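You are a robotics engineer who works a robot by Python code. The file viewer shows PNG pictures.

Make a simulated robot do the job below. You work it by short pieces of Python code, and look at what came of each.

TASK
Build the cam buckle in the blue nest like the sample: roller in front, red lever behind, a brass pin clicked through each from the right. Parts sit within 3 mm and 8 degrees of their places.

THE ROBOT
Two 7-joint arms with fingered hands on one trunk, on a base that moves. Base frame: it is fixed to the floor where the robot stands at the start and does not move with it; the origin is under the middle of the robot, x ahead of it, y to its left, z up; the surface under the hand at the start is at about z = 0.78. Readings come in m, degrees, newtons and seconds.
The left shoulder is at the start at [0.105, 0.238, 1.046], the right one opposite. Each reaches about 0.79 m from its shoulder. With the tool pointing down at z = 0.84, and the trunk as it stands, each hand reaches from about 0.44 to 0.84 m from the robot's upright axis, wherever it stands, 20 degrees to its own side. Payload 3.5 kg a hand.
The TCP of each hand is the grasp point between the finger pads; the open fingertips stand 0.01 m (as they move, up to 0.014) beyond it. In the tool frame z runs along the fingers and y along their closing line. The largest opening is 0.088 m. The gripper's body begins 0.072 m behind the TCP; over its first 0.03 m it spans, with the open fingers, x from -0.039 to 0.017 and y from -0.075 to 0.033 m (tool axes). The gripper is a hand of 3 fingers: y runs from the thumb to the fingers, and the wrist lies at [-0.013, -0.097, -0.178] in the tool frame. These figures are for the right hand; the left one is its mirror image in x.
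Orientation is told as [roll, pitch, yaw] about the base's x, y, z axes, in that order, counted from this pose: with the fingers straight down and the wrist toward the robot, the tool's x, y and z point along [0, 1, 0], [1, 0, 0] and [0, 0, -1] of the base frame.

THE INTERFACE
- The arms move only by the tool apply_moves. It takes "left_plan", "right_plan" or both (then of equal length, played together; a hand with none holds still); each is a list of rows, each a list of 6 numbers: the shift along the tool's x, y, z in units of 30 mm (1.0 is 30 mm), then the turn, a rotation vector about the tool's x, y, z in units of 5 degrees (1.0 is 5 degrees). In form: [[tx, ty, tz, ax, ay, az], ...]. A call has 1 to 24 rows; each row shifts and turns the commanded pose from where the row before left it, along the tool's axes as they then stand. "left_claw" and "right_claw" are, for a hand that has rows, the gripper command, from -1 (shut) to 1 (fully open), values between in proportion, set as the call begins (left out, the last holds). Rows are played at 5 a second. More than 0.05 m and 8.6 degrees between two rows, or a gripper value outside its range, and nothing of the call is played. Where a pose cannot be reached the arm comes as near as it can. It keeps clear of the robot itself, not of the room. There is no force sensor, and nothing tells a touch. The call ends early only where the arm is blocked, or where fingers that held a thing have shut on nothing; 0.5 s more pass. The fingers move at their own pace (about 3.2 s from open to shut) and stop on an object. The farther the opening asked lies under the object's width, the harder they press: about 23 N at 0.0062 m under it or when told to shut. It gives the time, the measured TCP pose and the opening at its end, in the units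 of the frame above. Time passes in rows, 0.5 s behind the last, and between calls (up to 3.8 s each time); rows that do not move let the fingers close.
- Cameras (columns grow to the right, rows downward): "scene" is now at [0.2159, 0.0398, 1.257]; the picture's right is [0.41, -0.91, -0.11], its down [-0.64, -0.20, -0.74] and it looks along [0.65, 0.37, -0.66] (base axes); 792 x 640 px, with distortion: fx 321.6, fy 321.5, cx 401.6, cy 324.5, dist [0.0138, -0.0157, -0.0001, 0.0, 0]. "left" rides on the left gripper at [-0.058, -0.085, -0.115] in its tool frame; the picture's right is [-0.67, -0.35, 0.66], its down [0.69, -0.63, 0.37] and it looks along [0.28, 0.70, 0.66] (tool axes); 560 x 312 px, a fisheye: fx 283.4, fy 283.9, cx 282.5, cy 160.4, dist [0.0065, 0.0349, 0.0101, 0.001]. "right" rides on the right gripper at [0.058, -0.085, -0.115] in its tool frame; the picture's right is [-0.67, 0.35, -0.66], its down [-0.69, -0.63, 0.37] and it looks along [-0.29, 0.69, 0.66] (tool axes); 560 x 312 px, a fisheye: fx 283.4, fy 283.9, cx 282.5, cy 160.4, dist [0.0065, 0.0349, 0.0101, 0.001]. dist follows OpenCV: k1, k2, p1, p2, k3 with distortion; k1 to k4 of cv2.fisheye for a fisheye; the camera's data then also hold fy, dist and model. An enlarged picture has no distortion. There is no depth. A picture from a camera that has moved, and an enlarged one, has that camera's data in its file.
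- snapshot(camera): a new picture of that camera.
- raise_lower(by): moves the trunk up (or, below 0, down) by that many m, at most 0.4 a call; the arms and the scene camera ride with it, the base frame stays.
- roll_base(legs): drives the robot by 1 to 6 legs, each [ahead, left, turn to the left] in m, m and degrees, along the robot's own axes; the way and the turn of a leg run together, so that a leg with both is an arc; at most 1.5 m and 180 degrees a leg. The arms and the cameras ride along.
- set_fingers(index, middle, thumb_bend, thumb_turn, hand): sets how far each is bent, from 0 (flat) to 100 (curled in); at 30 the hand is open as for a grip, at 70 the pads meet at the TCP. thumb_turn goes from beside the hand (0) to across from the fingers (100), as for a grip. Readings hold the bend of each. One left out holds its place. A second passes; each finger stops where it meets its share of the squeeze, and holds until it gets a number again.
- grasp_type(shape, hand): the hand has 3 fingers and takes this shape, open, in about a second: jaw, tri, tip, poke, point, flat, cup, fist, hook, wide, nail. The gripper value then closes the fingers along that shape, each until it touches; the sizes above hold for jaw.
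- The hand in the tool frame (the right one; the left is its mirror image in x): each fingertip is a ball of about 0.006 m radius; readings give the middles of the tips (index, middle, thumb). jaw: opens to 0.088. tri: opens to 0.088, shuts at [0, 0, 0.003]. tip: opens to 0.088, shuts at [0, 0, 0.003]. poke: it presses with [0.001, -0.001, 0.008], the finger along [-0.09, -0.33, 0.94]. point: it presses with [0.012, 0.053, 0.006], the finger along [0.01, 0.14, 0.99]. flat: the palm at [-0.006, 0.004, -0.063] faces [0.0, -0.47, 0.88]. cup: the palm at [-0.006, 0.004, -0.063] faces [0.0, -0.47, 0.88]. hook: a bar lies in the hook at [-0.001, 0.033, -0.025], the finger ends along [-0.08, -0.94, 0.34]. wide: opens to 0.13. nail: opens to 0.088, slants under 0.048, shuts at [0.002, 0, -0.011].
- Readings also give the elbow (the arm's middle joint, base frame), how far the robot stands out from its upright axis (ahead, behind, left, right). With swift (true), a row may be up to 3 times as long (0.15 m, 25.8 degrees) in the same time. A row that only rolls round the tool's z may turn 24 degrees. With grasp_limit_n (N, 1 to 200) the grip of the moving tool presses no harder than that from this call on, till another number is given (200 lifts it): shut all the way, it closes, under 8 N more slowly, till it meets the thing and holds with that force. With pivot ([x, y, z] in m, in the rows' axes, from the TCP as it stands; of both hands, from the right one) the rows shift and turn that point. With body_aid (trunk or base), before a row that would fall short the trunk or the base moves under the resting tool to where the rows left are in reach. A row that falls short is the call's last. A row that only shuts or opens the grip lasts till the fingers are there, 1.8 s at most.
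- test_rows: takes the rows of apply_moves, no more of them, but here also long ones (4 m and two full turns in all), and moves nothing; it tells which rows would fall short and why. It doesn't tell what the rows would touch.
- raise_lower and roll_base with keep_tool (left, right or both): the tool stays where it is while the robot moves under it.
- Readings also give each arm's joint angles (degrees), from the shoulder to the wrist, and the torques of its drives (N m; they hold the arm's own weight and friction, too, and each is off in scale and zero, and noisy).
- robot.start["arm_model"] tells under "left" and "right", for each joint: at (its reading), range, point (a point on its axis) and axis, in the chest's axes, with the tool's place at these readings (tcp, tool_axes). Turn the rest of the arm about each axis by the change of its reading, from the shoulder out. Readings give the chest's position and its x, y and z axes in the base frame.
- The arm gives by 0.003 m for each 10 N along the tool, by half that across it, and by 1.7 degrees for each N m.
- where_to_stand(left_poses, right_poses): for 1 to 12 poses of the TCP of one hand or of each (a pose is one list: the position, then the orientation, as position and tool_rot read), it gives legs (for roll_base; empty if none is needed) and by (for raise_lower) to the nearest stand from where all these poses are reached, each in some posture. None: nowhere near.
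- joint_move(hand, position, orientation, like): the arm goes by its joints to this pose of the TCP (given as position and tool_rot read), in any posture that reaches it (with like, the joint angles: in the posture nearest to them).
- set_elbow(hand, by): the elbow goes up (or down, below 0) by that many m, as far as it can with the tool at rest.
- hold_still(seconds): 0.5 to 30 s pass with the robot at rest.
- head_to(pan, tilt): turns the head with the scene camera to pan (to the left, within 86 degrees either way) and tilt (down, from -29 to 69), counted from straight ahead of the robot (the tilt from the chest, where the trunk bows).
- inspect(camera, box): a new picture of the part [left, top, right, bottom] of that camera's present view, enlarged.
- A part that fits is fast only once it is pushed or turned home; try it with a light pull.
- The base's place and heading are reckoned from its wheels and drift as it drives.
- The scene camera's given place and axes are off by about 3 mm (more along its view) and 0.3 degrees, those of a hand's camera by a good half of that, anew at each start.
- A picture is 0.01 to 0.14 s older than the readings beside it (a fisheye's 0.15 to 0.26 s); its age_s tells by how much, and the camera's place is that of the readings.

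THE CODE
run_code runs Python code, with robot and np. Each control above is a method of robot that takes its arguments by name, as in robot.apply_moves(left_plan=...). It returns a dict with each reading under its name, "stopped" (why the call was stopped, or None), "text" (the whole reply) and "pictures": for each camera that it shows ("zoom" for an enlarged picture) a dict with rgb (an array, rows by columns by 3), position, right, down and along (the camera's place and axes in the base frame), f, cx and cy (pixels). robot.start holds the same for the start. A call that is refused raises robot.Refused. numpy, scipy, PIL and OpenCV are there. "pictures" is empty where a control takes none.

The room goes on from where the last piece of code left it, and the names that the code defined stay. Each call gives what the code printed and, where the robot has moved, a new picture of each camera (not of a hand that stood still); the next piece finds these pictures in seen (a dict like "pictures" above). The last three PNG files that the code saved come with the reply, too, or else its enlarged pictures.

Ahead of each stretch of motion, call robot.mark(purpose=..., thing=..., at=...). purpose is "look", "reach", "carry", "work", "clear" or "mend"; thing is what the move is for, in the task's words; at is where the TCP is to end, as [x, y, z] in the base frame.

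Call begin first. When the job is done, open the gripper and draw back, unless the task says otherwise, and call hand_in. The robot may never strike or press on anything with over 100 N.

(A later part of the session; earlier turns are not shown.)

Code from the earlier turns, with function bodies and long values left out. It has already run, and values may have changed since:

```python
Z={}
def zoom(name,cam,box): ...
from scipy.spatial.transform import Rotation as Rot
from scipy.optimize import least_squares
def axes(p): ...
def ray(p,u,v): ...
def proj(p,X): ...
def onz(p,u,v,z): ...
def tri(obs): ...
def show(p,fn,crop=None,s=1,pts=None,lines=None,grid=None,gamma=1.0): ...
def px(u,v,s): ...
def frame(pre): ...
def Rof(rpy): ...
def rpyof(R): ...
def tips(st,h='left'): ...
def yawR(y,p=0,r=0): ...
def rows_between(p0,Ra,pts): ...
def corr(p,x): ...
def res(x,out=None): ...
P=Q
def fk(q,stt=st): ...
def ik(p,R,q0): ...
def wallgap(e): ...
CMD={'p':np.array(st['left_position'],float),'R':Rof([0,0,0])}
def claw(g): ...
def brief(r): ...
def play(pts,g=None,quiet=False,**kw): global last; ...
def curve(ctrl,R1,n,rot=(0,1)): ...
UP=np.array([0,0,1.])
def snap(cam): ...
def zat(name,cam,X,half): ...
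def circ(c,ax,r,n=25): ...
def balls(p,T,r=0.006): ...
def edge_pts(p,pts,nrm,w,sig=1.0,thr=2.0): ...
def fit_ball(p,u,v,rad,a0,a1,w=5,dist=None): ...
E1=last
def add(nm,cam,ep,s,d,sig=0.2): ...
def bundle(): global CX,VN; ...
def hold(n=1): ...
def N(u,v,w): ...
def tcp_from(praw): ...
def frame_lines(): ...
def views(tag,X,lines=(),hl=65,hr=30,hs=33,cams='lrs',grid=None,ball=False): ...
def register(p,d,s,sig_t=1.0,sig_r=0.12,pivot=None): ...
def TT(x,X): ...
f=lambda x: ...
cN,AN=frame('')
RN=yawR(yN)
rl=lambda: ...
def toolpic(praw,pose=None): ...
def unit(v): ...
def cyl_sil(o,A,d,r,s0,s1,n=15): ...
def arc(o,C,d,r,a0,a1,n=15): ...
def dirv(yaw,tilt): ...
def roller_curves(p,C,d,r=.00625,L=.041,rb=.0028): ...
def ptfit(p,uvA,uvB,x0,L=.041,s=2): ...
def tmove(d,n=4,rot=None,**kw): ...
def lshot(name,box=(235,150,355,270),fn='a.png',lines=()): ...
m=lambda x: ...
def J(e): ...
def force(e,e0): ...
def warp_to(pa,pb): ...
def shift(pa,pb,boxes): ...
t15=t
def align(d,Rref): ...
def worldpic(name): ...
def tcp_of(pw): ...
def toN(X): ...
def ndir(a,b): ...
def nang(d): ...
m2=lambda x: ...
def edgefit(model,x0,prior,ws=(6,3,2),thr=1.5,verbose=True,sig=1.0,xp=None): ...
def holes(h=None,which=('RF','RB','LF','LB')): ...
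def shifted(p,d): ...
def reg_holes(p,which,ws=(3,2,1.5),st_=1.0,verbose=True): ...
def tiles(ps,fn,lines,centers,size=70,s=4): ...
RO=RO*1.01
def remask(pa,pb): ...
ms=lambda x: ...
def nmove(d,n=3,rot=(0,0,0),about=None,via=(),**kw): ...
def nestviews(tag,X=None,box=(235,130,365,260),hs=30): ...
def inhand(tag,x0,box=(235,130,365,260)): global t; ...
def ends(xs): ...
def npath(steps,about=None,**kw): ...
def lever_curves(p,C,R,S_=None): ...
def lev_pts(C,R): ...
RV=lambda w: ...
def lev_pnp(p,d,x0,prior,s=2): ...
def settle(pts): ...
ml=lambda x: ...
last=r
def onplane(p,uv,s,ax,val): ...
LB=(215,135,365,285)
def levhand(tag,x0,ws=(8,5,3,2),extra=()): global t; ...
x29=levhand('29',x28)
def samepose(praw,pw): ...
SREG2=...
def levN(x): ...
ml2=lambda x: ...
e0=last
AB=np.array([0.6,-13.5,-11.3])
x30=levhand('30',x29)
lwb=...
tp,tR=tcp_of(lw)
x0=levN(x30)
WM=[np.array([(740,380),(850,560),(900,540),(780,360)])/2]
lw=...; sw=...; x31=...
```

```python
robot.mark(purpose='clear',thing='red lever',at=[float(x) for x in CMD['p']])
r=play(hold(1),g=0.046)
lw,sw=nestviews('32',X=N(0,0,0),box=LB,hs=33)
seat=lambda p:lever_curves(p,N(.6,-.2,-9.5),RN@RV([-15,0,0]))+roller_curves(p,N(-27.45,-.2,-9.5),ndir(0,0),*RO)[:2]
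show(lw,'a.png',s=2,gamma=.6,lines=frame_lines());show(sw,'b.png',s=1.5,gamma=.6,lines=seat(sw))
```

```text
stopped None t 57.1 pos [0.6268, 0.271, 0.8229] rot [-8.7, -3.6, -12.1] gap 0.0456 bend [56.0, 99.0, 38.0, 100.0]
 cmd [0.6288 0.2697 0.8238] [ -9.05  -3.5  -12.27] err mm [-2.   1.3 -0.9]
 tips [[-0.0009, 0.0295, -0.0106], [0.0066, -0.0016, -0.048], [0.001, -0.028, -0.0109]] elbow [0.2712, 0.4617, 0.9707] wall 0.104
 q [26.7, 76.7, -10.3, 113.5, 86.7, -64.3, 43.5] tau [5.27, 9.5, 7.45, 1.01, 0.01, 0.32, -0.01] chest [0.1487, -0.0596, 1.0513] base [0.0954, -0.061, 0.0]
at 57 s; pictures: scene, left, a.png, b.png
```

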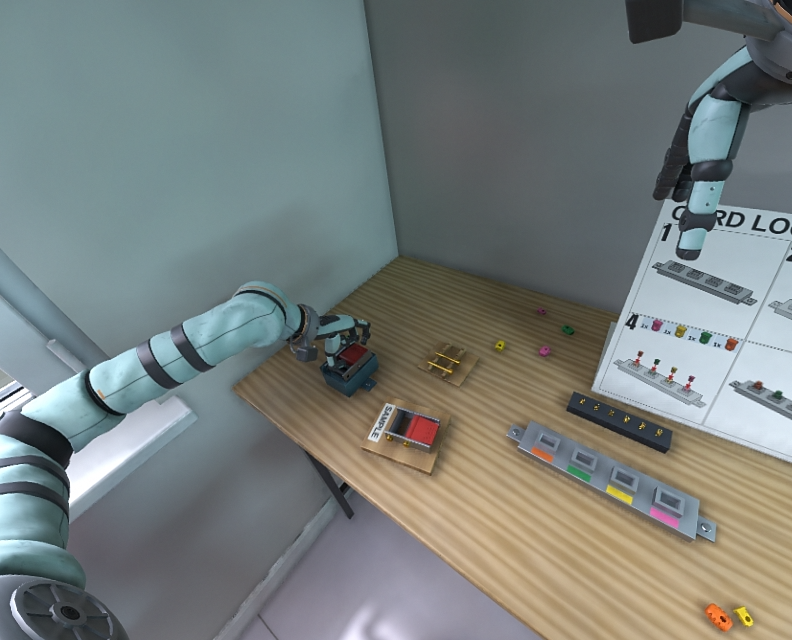

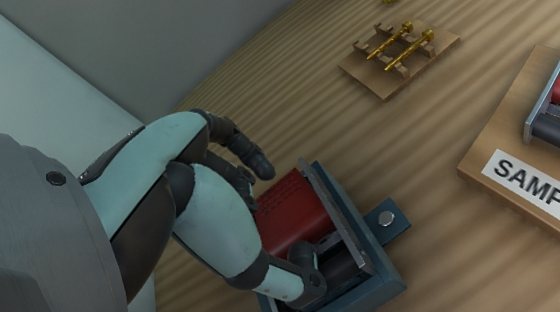

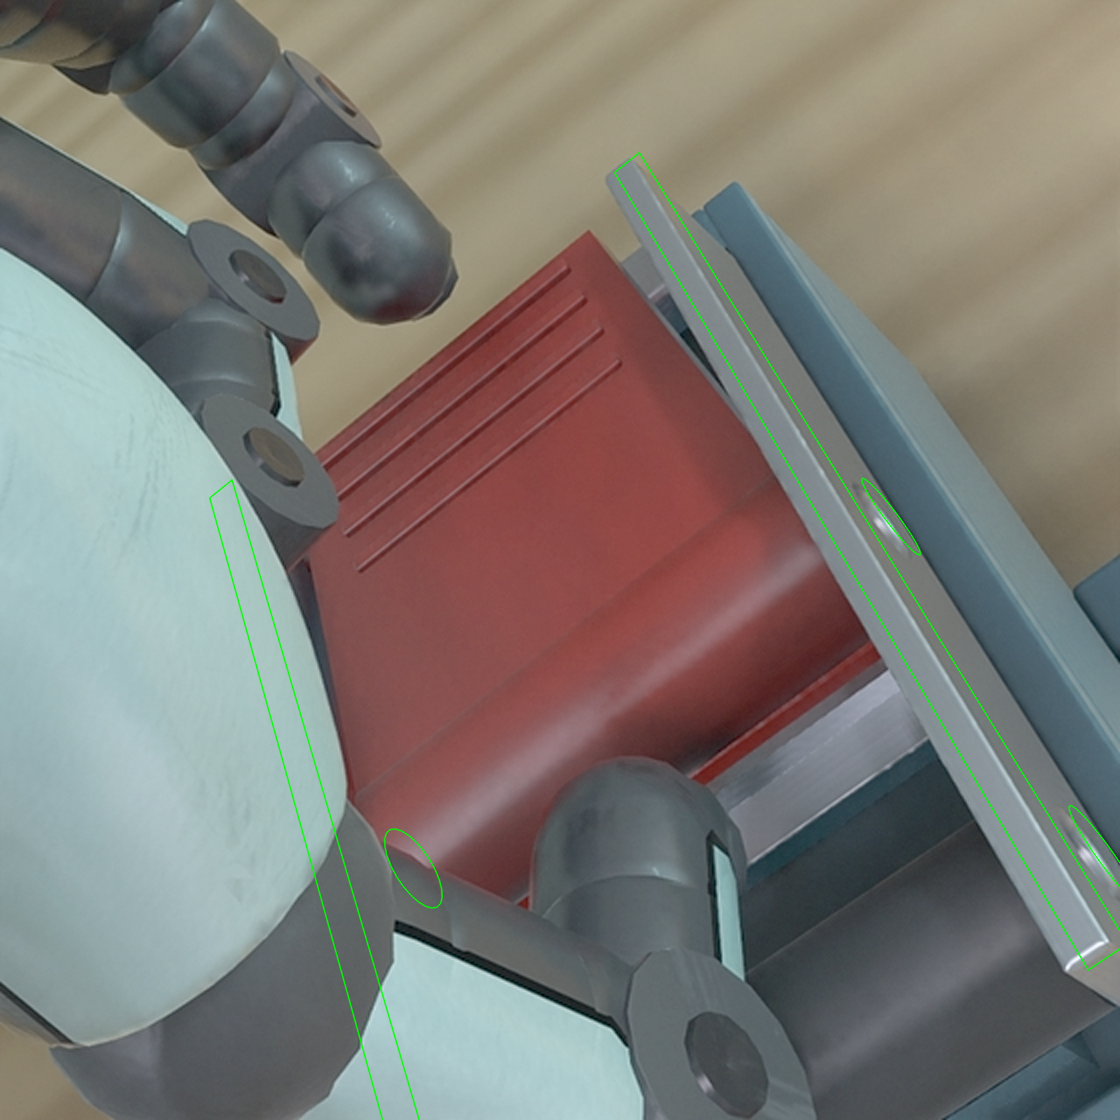

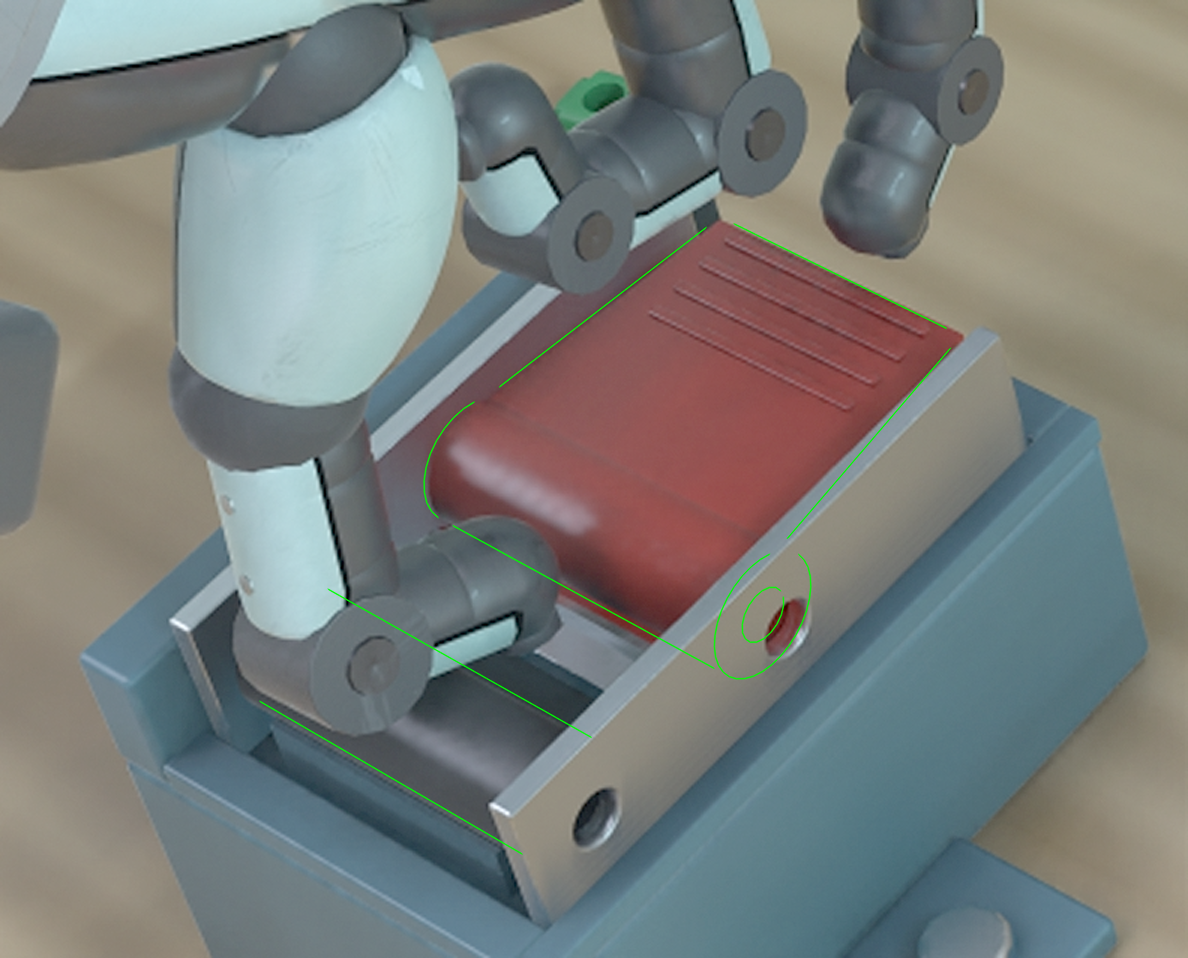

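```python
PS=np.array([2.45,5.5,6.0,47.0,5.0,1.0])
def pin_curves(p,Hd,d,S_=None):
    rs,rh,lh,L,lt,rt=(PS if S_ is None else S_)/1000;o=p['position']
    out=cyl_sil(o,Hd,d,rs,.006,L-lt-.001,24)+cyl_sil(o,Hd,d,rh,-lh+.0012,-.0008,6)+[arc(o,Hd,d,rh,-75,75,14),arc(o,Hd-d*lh,d,rh-.0004,110,250,14),arc(o,Hd+d*L,d,rt,-50,50,5)]
    a=cyl_sil(o,Hd,d,rs,L-lt,L,2);b=cyl_sil(o,Hd,d,rt,L-lt,L,2)
    return out+[a[i][0]+np.outer(np.linspace(.25,.8,4),b[i][1]-a[i][0]) for i in(0,1)]
p=zat('s33k','scene',(P['head2']+P['tip1'])/2,27);s33=p
t=toolpic(Z['l1_raw']);a_,R_=tcp_from(Z['l1_raw']);a_=(a_+E1['left_position'])/2;zz=a_[2]-0.7997
Hd=onplane(t,(895,530),2,2,zz*1000);Tp=onplane(t,(476,864),2,2,zz*1000);d=unit(Tp-Hd);print(Hd,Tp,np.linalg.norm(Tp-Hd))
mp=lambda x:[(t,pin_curves(t,x[:3]/1000,dirv(*x[3:5]),x[5:] if len(x)>5 else None))]
xp=edgefit(mp,np.r_[Hd+d*3,np.degrees(np.arctan(d[1]/d[0])),0,PS],np.array([2,2,.2,2,.1,.5,.5,1,1.5,1.5,.5]),ws=(7,4,3,2))
show(t,'a.png',s=2,gamma=.7,lines=mp(xp)[0][1]);PS=xp[5:].copy()
PIN={}
for i in '12':
    d=unit((P['tip'+i]-P['head'+i])*[1,1,0])
    mw=lambda x:[(s33,pin_curves(s33,N(*x[:3]),ndir(*x[3:5])))]
    PIN[i]=edgefit(mw,np.r_[toN(P['head'+i]+d*PS[2]/2000),nang(d)],np.array([2,2,.1,2,.1]),ws=(6,3,2))
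show(s33,'b.png',s=1.5,gamma=.7,lines=mw(PIN['1'])[0][1]+mw(PIN['2'])[0][1])
print('index DIP screw',[onplane(t15,(365,150),2,0,xx) for xx in(-8.5,-9.5,-10.5)])
tw=toolpic(Z['l16_raw'],(np.array([0.5878,0.2807,0.8346]),Rof([.46,.05,-9.58])))
for nm,a_,b_ in [('DIP',(288,125),(733,319)),('IP',(523,655),(345,669)),('bore',(546,216),(684,556))]:
    X,e=tri([(tw,*px(*a_,2)),(Z['s16'],*px(*b_,1.5))]);print(nm,(X-[0.5878,0.2807,0.8346])@Rof([.46,.05,-9.58])*1000,e)
```

```text
[-25.3794 -24.3515  34.5754] [ 23.8955 -24.4188  34.5754] 49.274900771756755
fit [-22.879 -24.207  34.578  -0.246   0.002   2.434   4.864   5.459  46.977
   5.728   0.18 ] sd [0.06 0.09 0.2  0.08 0.1  0.02 0.03 0.05 0.18 0.59 0.25] n [(93, 101)] med px 0.24
fit [  90.787 -158.773  -35.61    -0.268    0.261] sd [0.08 0.05 0.1  0.11 0.11] n [(95, 101)] med px 0.57
fit [ 117.217 -158.7    -35.663   -0.798    0.518] sd [0.08 0.05 0.1  0.09 0.11] n [(95, 101)] med px 0.26
index DIP screw [array([ -8.5   ,  21.6362, -15.6509]), array([ -9.5   ,  19.4749, -17.678 ]), array([-10.5   ,  17.3136, -19.705 ])]
DIP [ -6.9742  22.8457 -14.0026] [0.13, 0.13]
IP [ -7.4513 -31.5983 -19.0329] [0.18, 0.18]
bore [-21.7299  -2.0021 -12.2856] [0.18, 0.18]
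at 58 s; pictures: a.png, b.png
```

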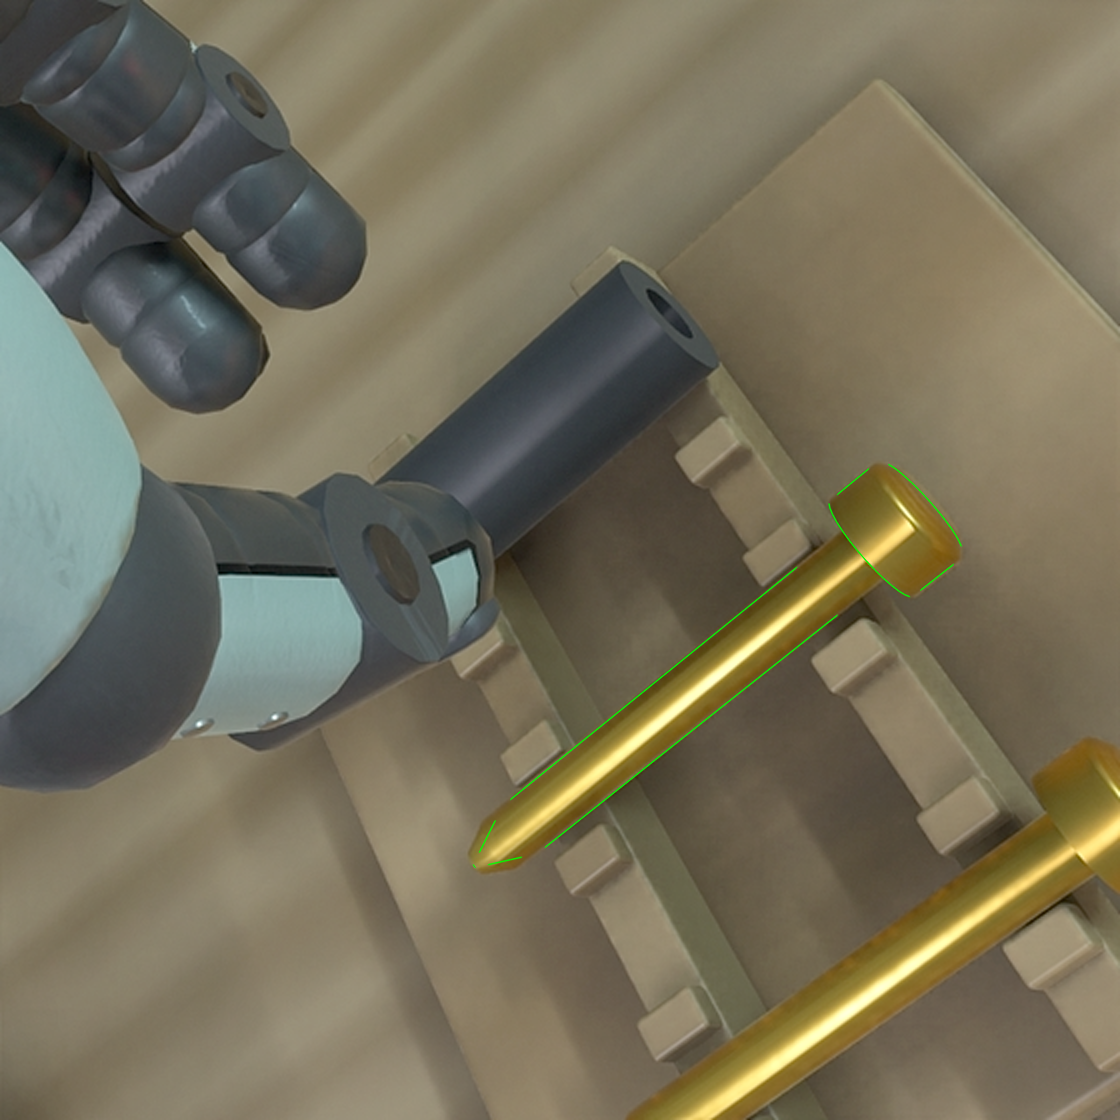

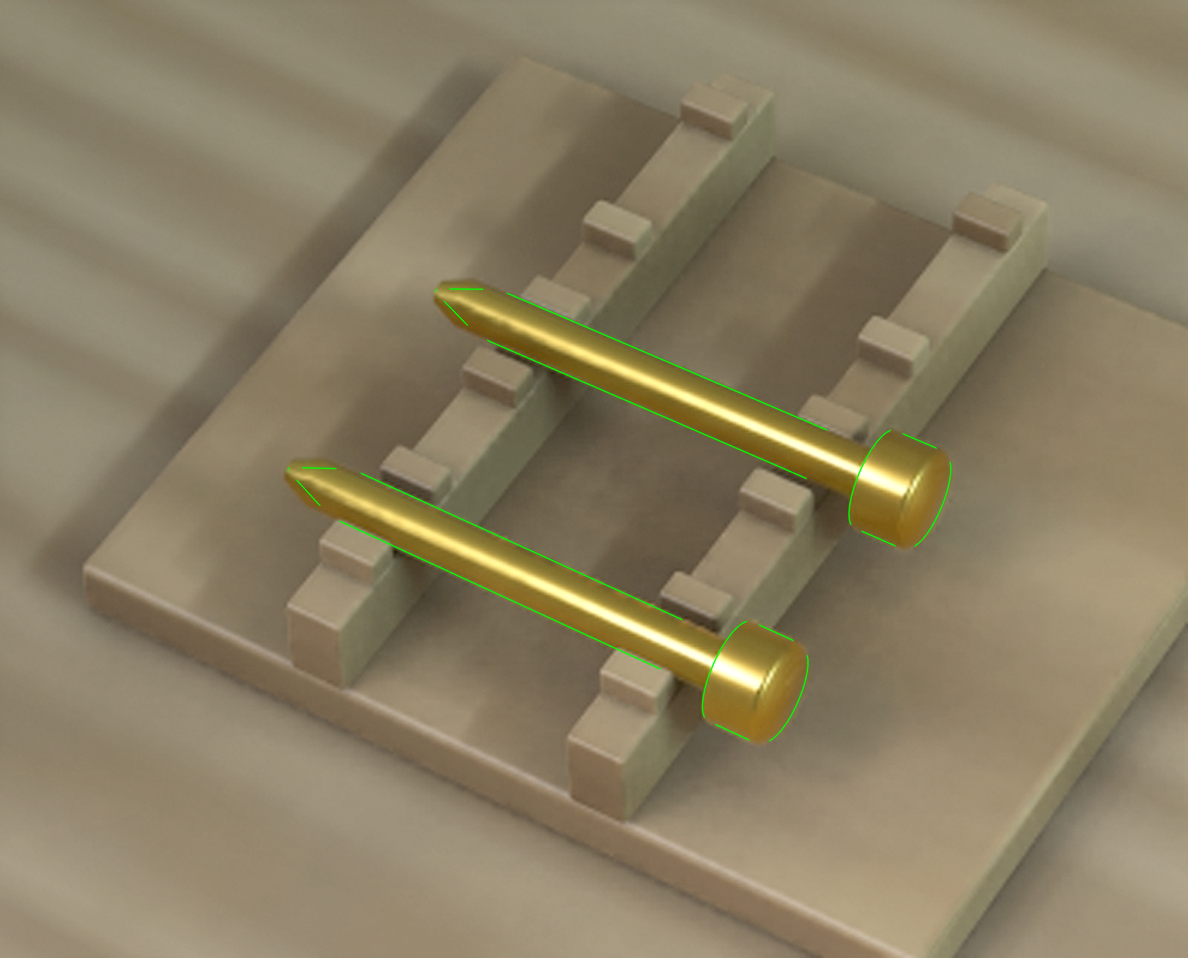

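```python
PS=np.array([2.45,4.9,5.5,47.0,4.0,1.0])
robot.mark(purpose='clear',thing='red lever',at=[float(x) for x in CMD['p']+UP*.016])
r=npath([(.3,0,3),(.8,0,9),(1,0,16)],quiet=True)
GH=np.array([-2.3,-1.0,-11.7])
Rp=RN@RV([-17,0,0]);hc=N(*PIN['1'][:3])-ndir(*PIN['1'][3:5])*.00275;gp=hc-Rp@GH/1000
robot.mark(purpose='reach',thing='brass pin',at=[float(x) for x in gp])
tgt=gp-Rp[:,2]*.020
pts=settle(curve([CMD['p']+UP*.035,tgt+UP*.075,tgt],Rp,12,rot=(.1,.9)))
print([toN(q[0]).round(0).tolist() for q in pts])
r=play(pts,g=0.0155)
t=lshot('l34',box=(225,165,345,285));t34=t
x0=np.r_[GH+[2.75,0,20],0,0];show(t,'a.png',s=2,gamma=.6,lines=mp(x0)[0][1]+balls(t,np.array(last['left_fingertips'])[[0,2]],.0058))
p=zat('s34','scene',hc+[0.005,.015,.008],33);show(p,'b.png',s=1.5,gamma=.6,lines=balls(p,tips(last),.0058))
p=zat('s34n','scene',N(0,0,-5),30);show(p,'c.png',s=1.5,gamma=.6)
```

```text
[[18.0, -3.0, 8.0], [21.0, -9.0, 16.0], [27.0, -22.0, 23.0], [36.0, -41.0, 28.0], [46.0, -64.0, 30.0], [57.0, -89.0, 29.0], [68.0, -113.0, 24.0], [78.0, -134.0, 14.0], [85.0, -150.0, 1.0], [88.0, -157.0, -14.0], [89.0, -159.0, -24.0], [89.0, -159.0, -27.0], [89.0, -159.0, -27.0]]
stopped None t 61.8 pos [0.6658, 0.1, 0.8065] rot [0.0, -17.0, -12.4] gap 0.0176 bend [72.0, 93.0, 50.0, 100.0]
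 cmd [0.6662 0.1008 0.8079] [ -0.   -17.   -12.26] err mm [-0.4 -0.8 -1.4]
 tips [[-0.0025, 0.014, -0.0109], [0.0073, -0.0029, -0.0385], [-0.0018, -0.0148, -0.0115]] elbow [0.3653, 0.375, 0.8841] wall 0.167
 q [45.9, 51.1, -34.1, 121.1, 45.0, -82.0, 73.7] tau [7.87, 5.72, 6.84, 2.45, -0.4, 0.29, 0.0] chest [0.1485, -0.0589, 1.0528] base [0.0954, -0.0611, 0.0]
settled [0.6657 0.0994 0.8074] [ -0.09 -16.98 -12.35] -cmd [-0.5 -1.4 -0.5]
at 62 s; pictures: scene, left, a.png, b.png, c.png
```

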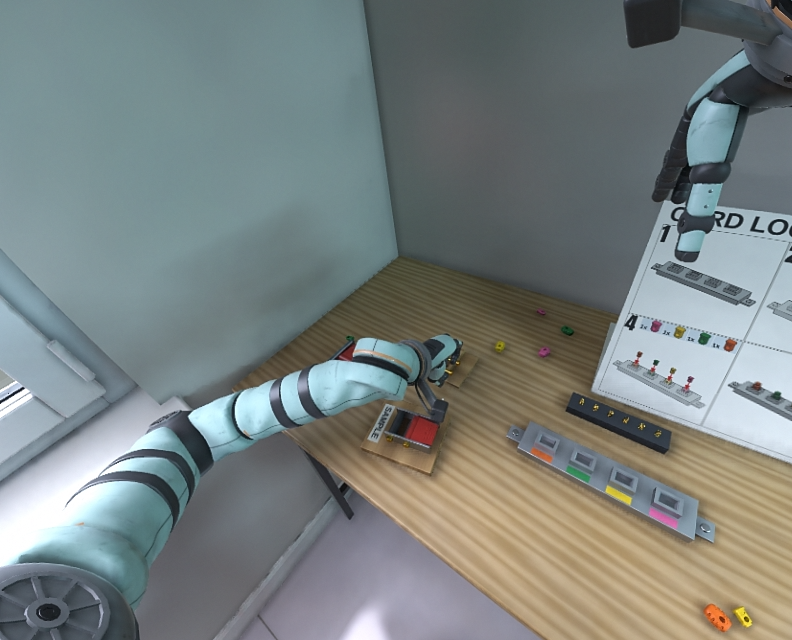

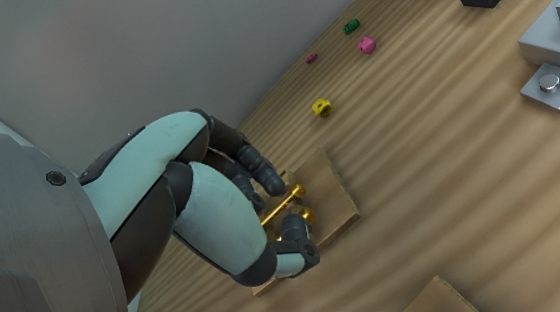

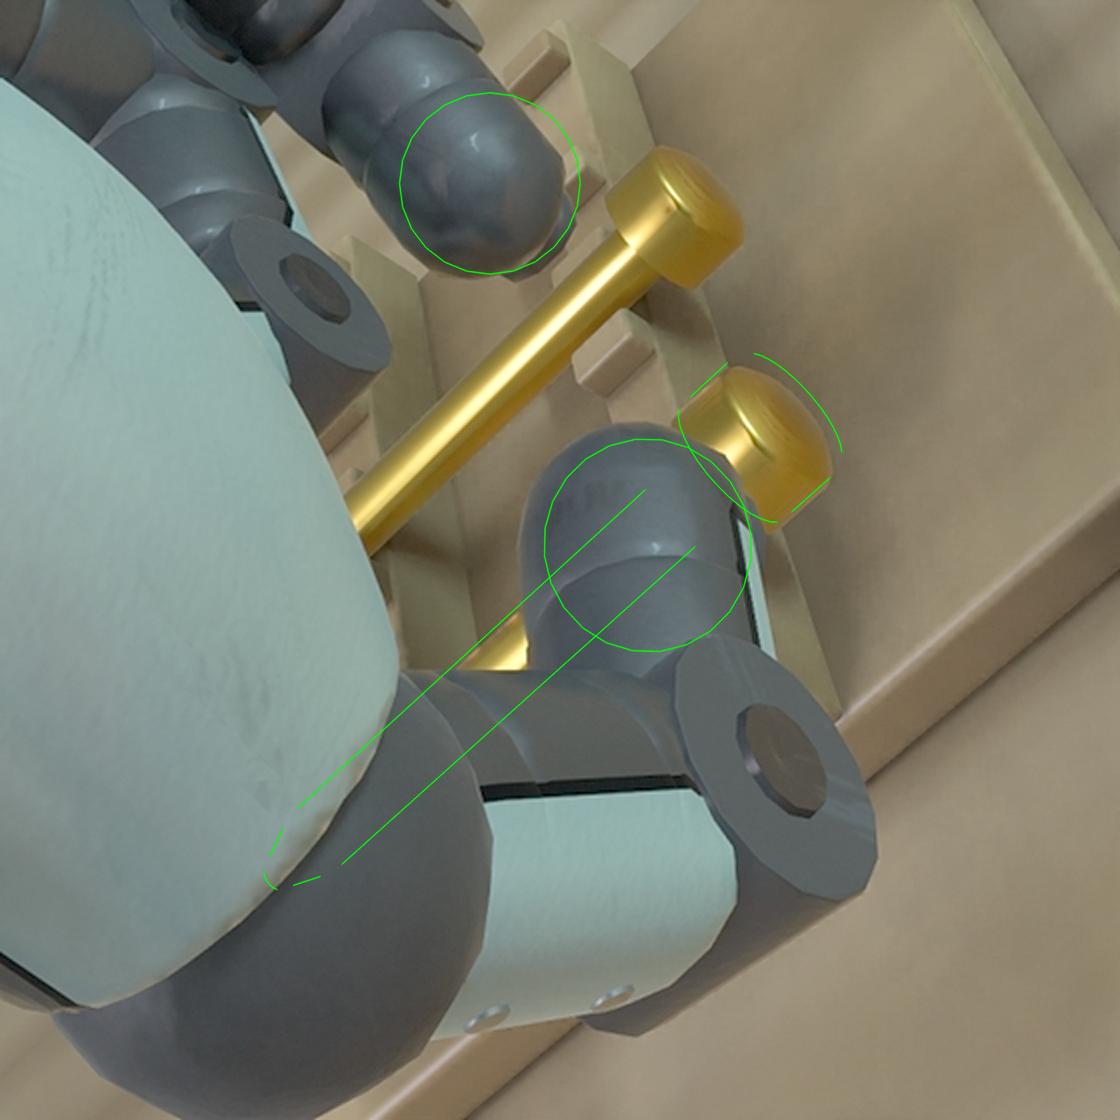

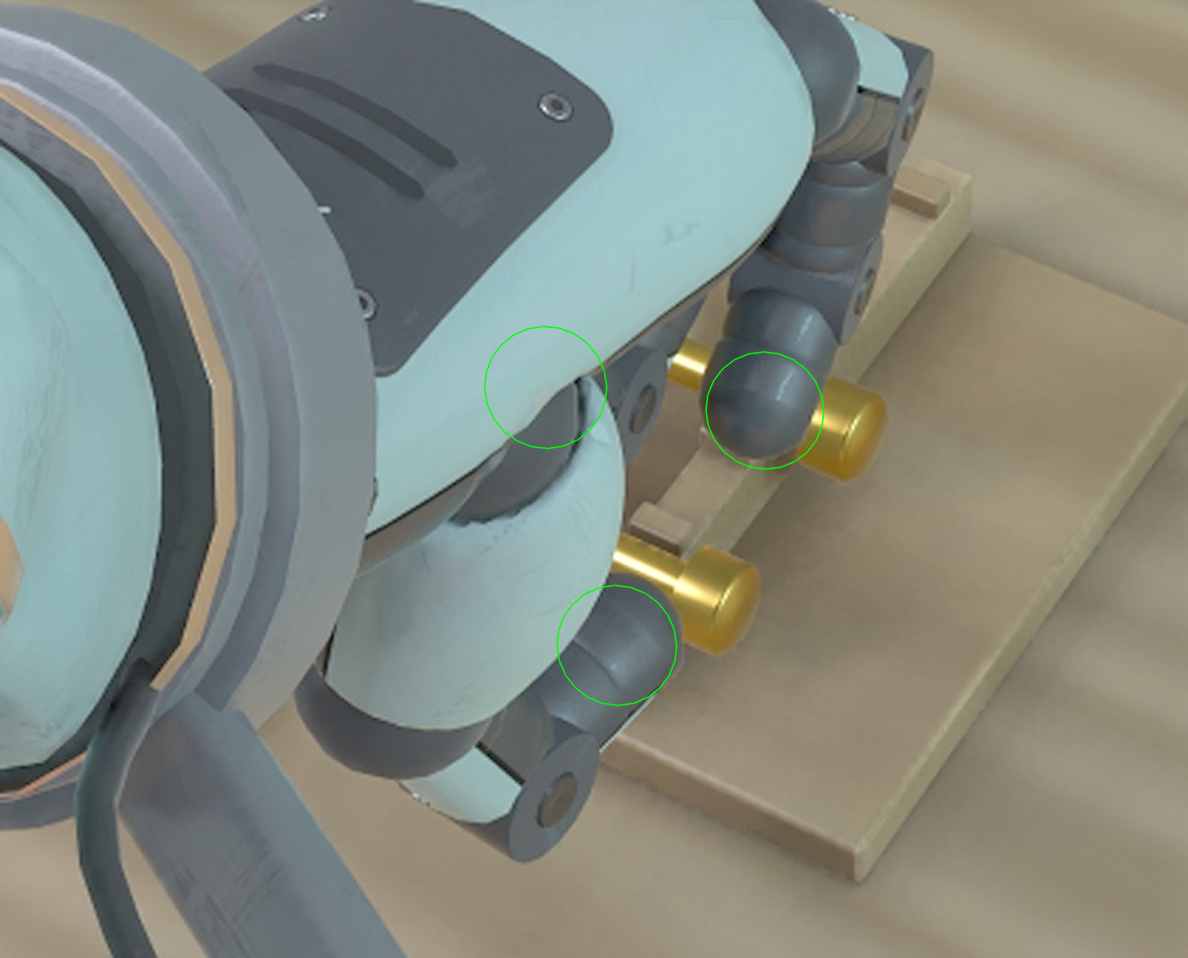

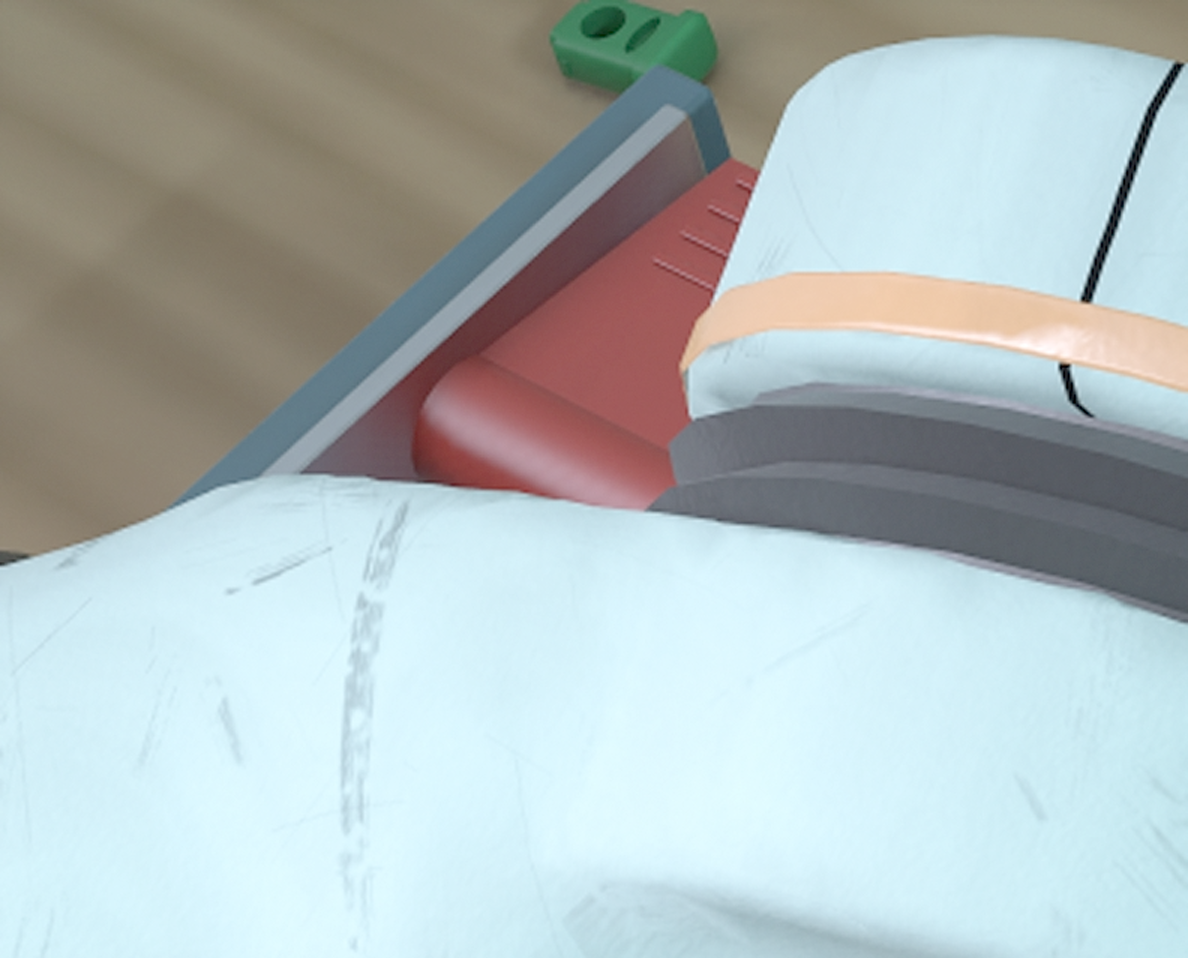

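```python
for i in '12': P['head'+i]=N(*PIN[i][:3])-ndir(*PIN[i][3:5])*.00275
a_,b_=tcp_from(Z['l34_raw']);lw=toolpic(Z['l34_raw'],((a_+np.array(last['left_position'])+CMD['p'])/3,Rot.from_matrix([b_,Rof(last['left_tool_rot'])]).mean().as_matrix()))
lw=register(lw,[('head1',(751,449)),('head2',(676,218)),('railRr',(839,712))],2,sig_t=.7,sig_r=.07)
tp,tR=tcp_of(lw);print('head1 in tool',(P['head1']-tp)@tR*1000,'head2',(P['head2']-tp)@tR*1000,'tcp-cmd',(tp-CMD['p'])@tR*1000)
sw=register(Z['s34'],[('head1',(712,600)),('head2',(842,429))],1.5,.4,.03)
ui=fit_ball(lw,*px(477,190,2),44,-40,130,4,dist=tips(last)[0]);us=fit_ball(sw,*px(757,403,1.5),37,20,200,4,dist=tips(last)[0])
X,e=tri([(lw,*ui),(sw,*us)]);print('index',(X-tp)@tR*1000,e)
ut=fit_ball(lw,*px(638,542,2),60,170,300,4,dist=tips(last)[2]);us=fit_ball(sw,*px(618,638,1.5),44,-80,20,4,dist=tips(last)[2])
X,e=tri([(lw,*ut),(sw,*us)]);print('thumb',(X-tp)@tR*1000,e)
for nm,u,z in(('index',ui,-10.8),('thumb',ut,-11.3)): print(nm,onplane(t34,u,1,2,z))
print('IP',(tri([(lw,*px(786,760,2)),(sw,*px(559,800,1.5))])[0]-tp)@tR*1000)
```

```text
reg [-0.39 -0.92 -1.68  0.03 -0.02 -0.01] res mm [-0.03 -0.17 -0.19 -0.28  0.19  0.4 ]
head1 in tool [-0.6359 -0.3181  9.4829] head2 [-0.5012 24.9581 17.2935] tcp-cmd [-1.6543 -0.6819 -1.1802]
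reg [ 0.09 -0.01  0.01  0.    0.   -0.  ] res mm [ 0.1  -0.01 -0.09  0.01]
ball [236.7  94.3] n 37 rms 0.77 r mm 5.79
ball [505.8 266.1] n 36 rms 0.5 r mm 5.87
index [ -1.967   13.617  -11.9006] [0.14, 0.14]
ball [318.1 270. ] n 40 rms 0.54 r mm 6.54
ball [400.1 427.6] n 32 rms 0.65 r mm 7.91
thumb [ -2.4474 -16.6551 -14.8866] [0.68, 0.68]
index [ -1.2238  14.6629 -10.8   ]
thumb [ -1.192  -14.0349 -11.3   ]
IP [ -7.5441 -34.0137 -18.7346]
at 62 s; pictures: none, as the robot has not moved
```

```python
e0=last
tgt=CMD['p']+CMD['R']@np.array([0.8,0,20.3])/1000
r=play(settle(curve([tgt-CMD['R'][:,2]*.012,tgt],CMD['R'],5)));print(force(last,e0))
t=lshot('l35',box=(225,150,345,270));t35=t
x0=np.r_[GH+[2.75,0,0],0,0];show(t,'a.png',s=2,gamma=.6,lines=mp(x0)[0][1])
p=zat('s35','scene',hc+[0.003,.005,.003],27);show(p,'b.png',s=1.5,gamma=.6,pts=[P['head1'],P['head2']])
```

```text
stopped None t 63.0 pos [0.6701, 0.0996, 0.7874] rot [0.0, -17.0, -12.4] gap 0.0176 bend [72.0, 93.0, 50.0, 100.0]
 cmd [0.6722 0.1003 0.7885] [ -0.   -17.   -12.26] err mm [-2.1 -0.7 -1.1]
 tips [[-0.0025, 0.014, -0.0109], [0.0073, -0.0029, -0.0385], [-0.0018, -0.0148, -0.0115]] elbow [0.3615, 0.3686, 0.8788] wall 0.174
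 q [44.6, 49.9, -35.2, 118.2, 41.5, -78.2, 71.9] tau [8.02, 5.67, 6.91, 2.93, -0.4, 0.26, 0.04] chest [0.1485, -0.0588, 1.0528] base [0.0954, -0.061, 0.0]
[-1.228   0.3223  1.1269]
settled [0.6723 0.1013 0.7878] [ -0.05 -17.04 -12.27] -cmd [ 0.1  0.9 -0.7]
at 63 s; pictures: scene, left, a.png, b.png
```

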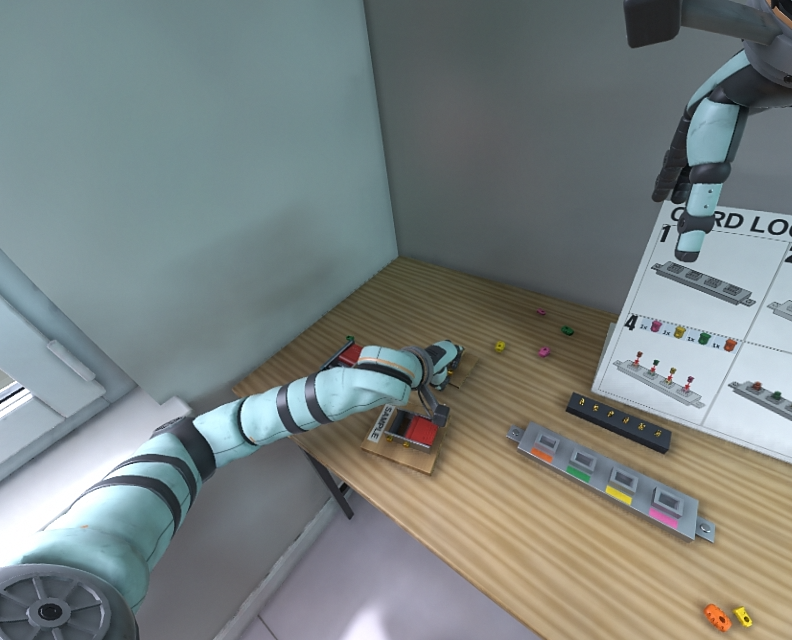

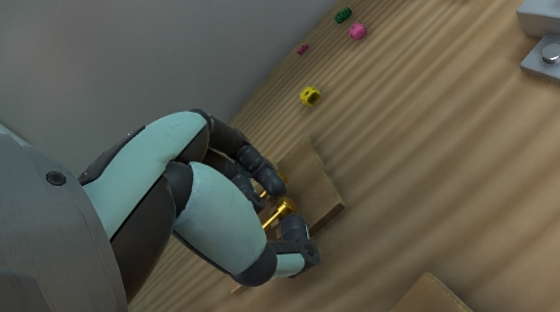

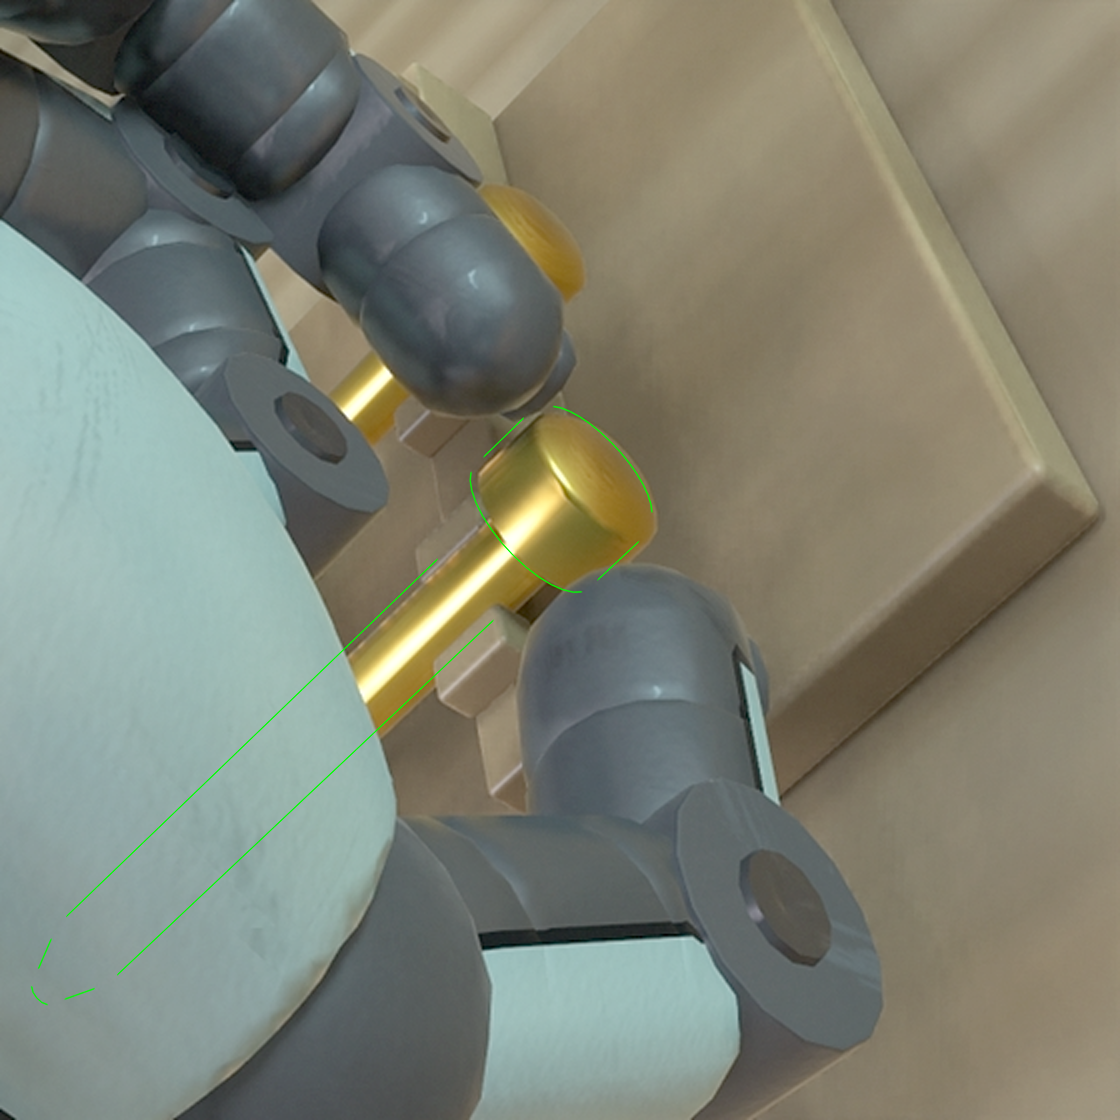

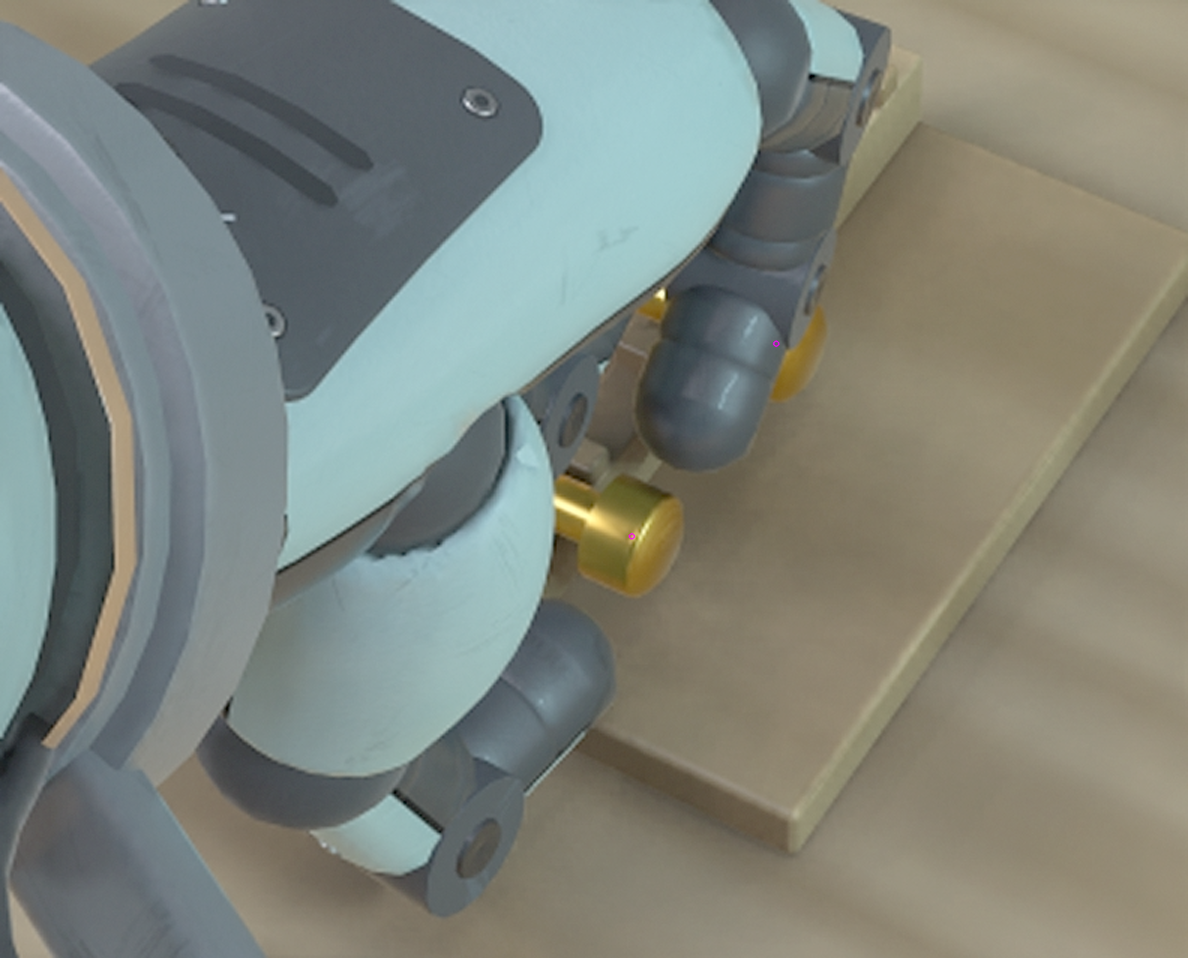

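```python
def fit_ball2(p,u,v,R_,X,a0,a1,w=3):
    rad=R_/np.linalg.norm(X-p['position'])
    for it in range(3):
        o,d=ray(p,u,v);an=np.radians(np.linspace(a0,a1,40));n=np.c_[np.cos(an),np.sin(an)]
        q=proj(p,circ(o+d,d,np.tan(rad),300));aa=np.arctan2(*(q-[u,v]).T[::-1]);base=np.array([q[np.argmin(np.abs(np.angle(np.exp(1j*(aa-t_)))))] for t_ in an])
        E,ok=edge_pts(p,base,n,w if it==0 else 2);D=np.array([ray(p,*e)[1] for e in E[ok]])
        f=lambda x:(np.arccos(np.clip(D@ray(p,*x)[1],-1,1))-rad)*p['f']
        u,v=least_squares(f,[u,v],loss='soft_l1',f_scale=.5).x
    print('ball',np.round([u,v],1),ok.sum(),np.std(f([u,v])).round(2));return u,v
def pinchcheck(tag,hk,hl,hs,il,is_,tl,ts):
    a_,b_=tcp_from(Z['l'+tag+'_raw']);lw=toolpic(Z['l'+tag+'_raw'],((a_+np.array(last['left_position'])+CMD['p'])/3,Rot.from_matrix([b_,Rof(last['left_tool_rot'])]).mean().as_matrix()))
    lw=register(lw,[(hk,hl)]*4,2,sig_t=1,sig_r=.02);sw=register(Z['s'+tag],[(hk,hs)]*4,1.5,.5,.02);tp,tR=tcp_of(lw);T=tips(last)
    I,e1=tri([(lw,*fit_ball2(lw,*px(*il,2),.00572,T[0],-30,170)),(sw,*fit_ball2(sw,*px(*is_,1.5),.00572,T[0],20,200))])
    Th,e2=tri([(lw,*fit_ball2(lw,*px(*tl,2),.00654,T[2],175,310)),(sw,*fit_ball2(sw,*px(*ts,1.5),.00654,T[2],-85,25))])
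    f=lambda X:((X-tp)@tR*1000).round(2);print('head',f(P[hk]),'index',f(I),e1,'thumb',f(Th),e2,'head-mid',f(P[hk])-(f(I)+f(Th))/2,'tcp-cmd',(tp-CMD['p'])@tR*1000)
pinchcheck('35','head1',(567,502),(631,537),(468,322),(698,409),(636,686),(545,667))
```

```text
reg [-0.46 -1.58  0.26  0.   -0.    0.  ] res mm [-0.   -0.01 -0.   -0.01 -0.   -0.01 -0.   -0.01]
reg [ 0.02 -0.09  0.01  0.    0.   -0.  ] res mm [ 0. -0.  0. -0.  0. -0.  0. -0.]
ball [234.9 161.3] 28 0.55
ball [465.2 271.2] 37 0.78
ball [317.6 343.4] 36 0.86
ball [360.1 447.4] 40 0.52
head [ -2.33  -1.54 -11.7 ] index [ -3.01  11.33 -14.71] [0.26, 0.26] thumb [ -3.5  -17.84 -16.7 ] [0.39, 0.39] head-mid [0.925 1.715 4.005] tcp-cmd [-0.7786  0.5469 -0.2961]
at 63 s; pictures: none, as the robot has not moved
```

```python
a_,b_=tcp_from(Z['l35_raw']);pose35=((a_+np.array(last['left_position'])+CMD['p'])/3,Rot.from_matrix([b_,Rof(last['left_tool_rot'])]).mean().as_matrix())
lw=toolpic(zoom('l35w_raw','left',[205,125,385,305]),pose35);show(lw,'a.png',s=2,gamma=.6,pts=[P[k] for k in('bFL','bFR','bBR','head1','head2','bFRb')])
t=t35;t['mask']=[np.array(q)/2 for q in([(0,200),(345,640),(400,780),(400,1100),(0,1100)],[(430,670),(495,598),(540,625),(500,720)],[(560,600),(600,565),(660,560),(700,700)])]
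xx=edgefit(mp,np.r_[GH+[2.75,0,0]+[.8,1,1.8],0,0],np.array([4,4,4,.3,.3]),ws=(6,4,2),thr=1)
show(t,'b.png',s=4,crop=(150,160,400,410),gamma=.6,lines=mp(xx)[0][1])
show(Z['s35'],'c.png',s=3,crop=(280,190,560,520),gamma=.6,grid=20)
```

```text
fit [  0.168  -1.497 -11.561  -0.102  -0.145] sd [0.24 0.36 0.44 0.22 0.26] n [(40, 101)] med px 0.39
at 63 s; pictures: a.png, b.png, c.png
```

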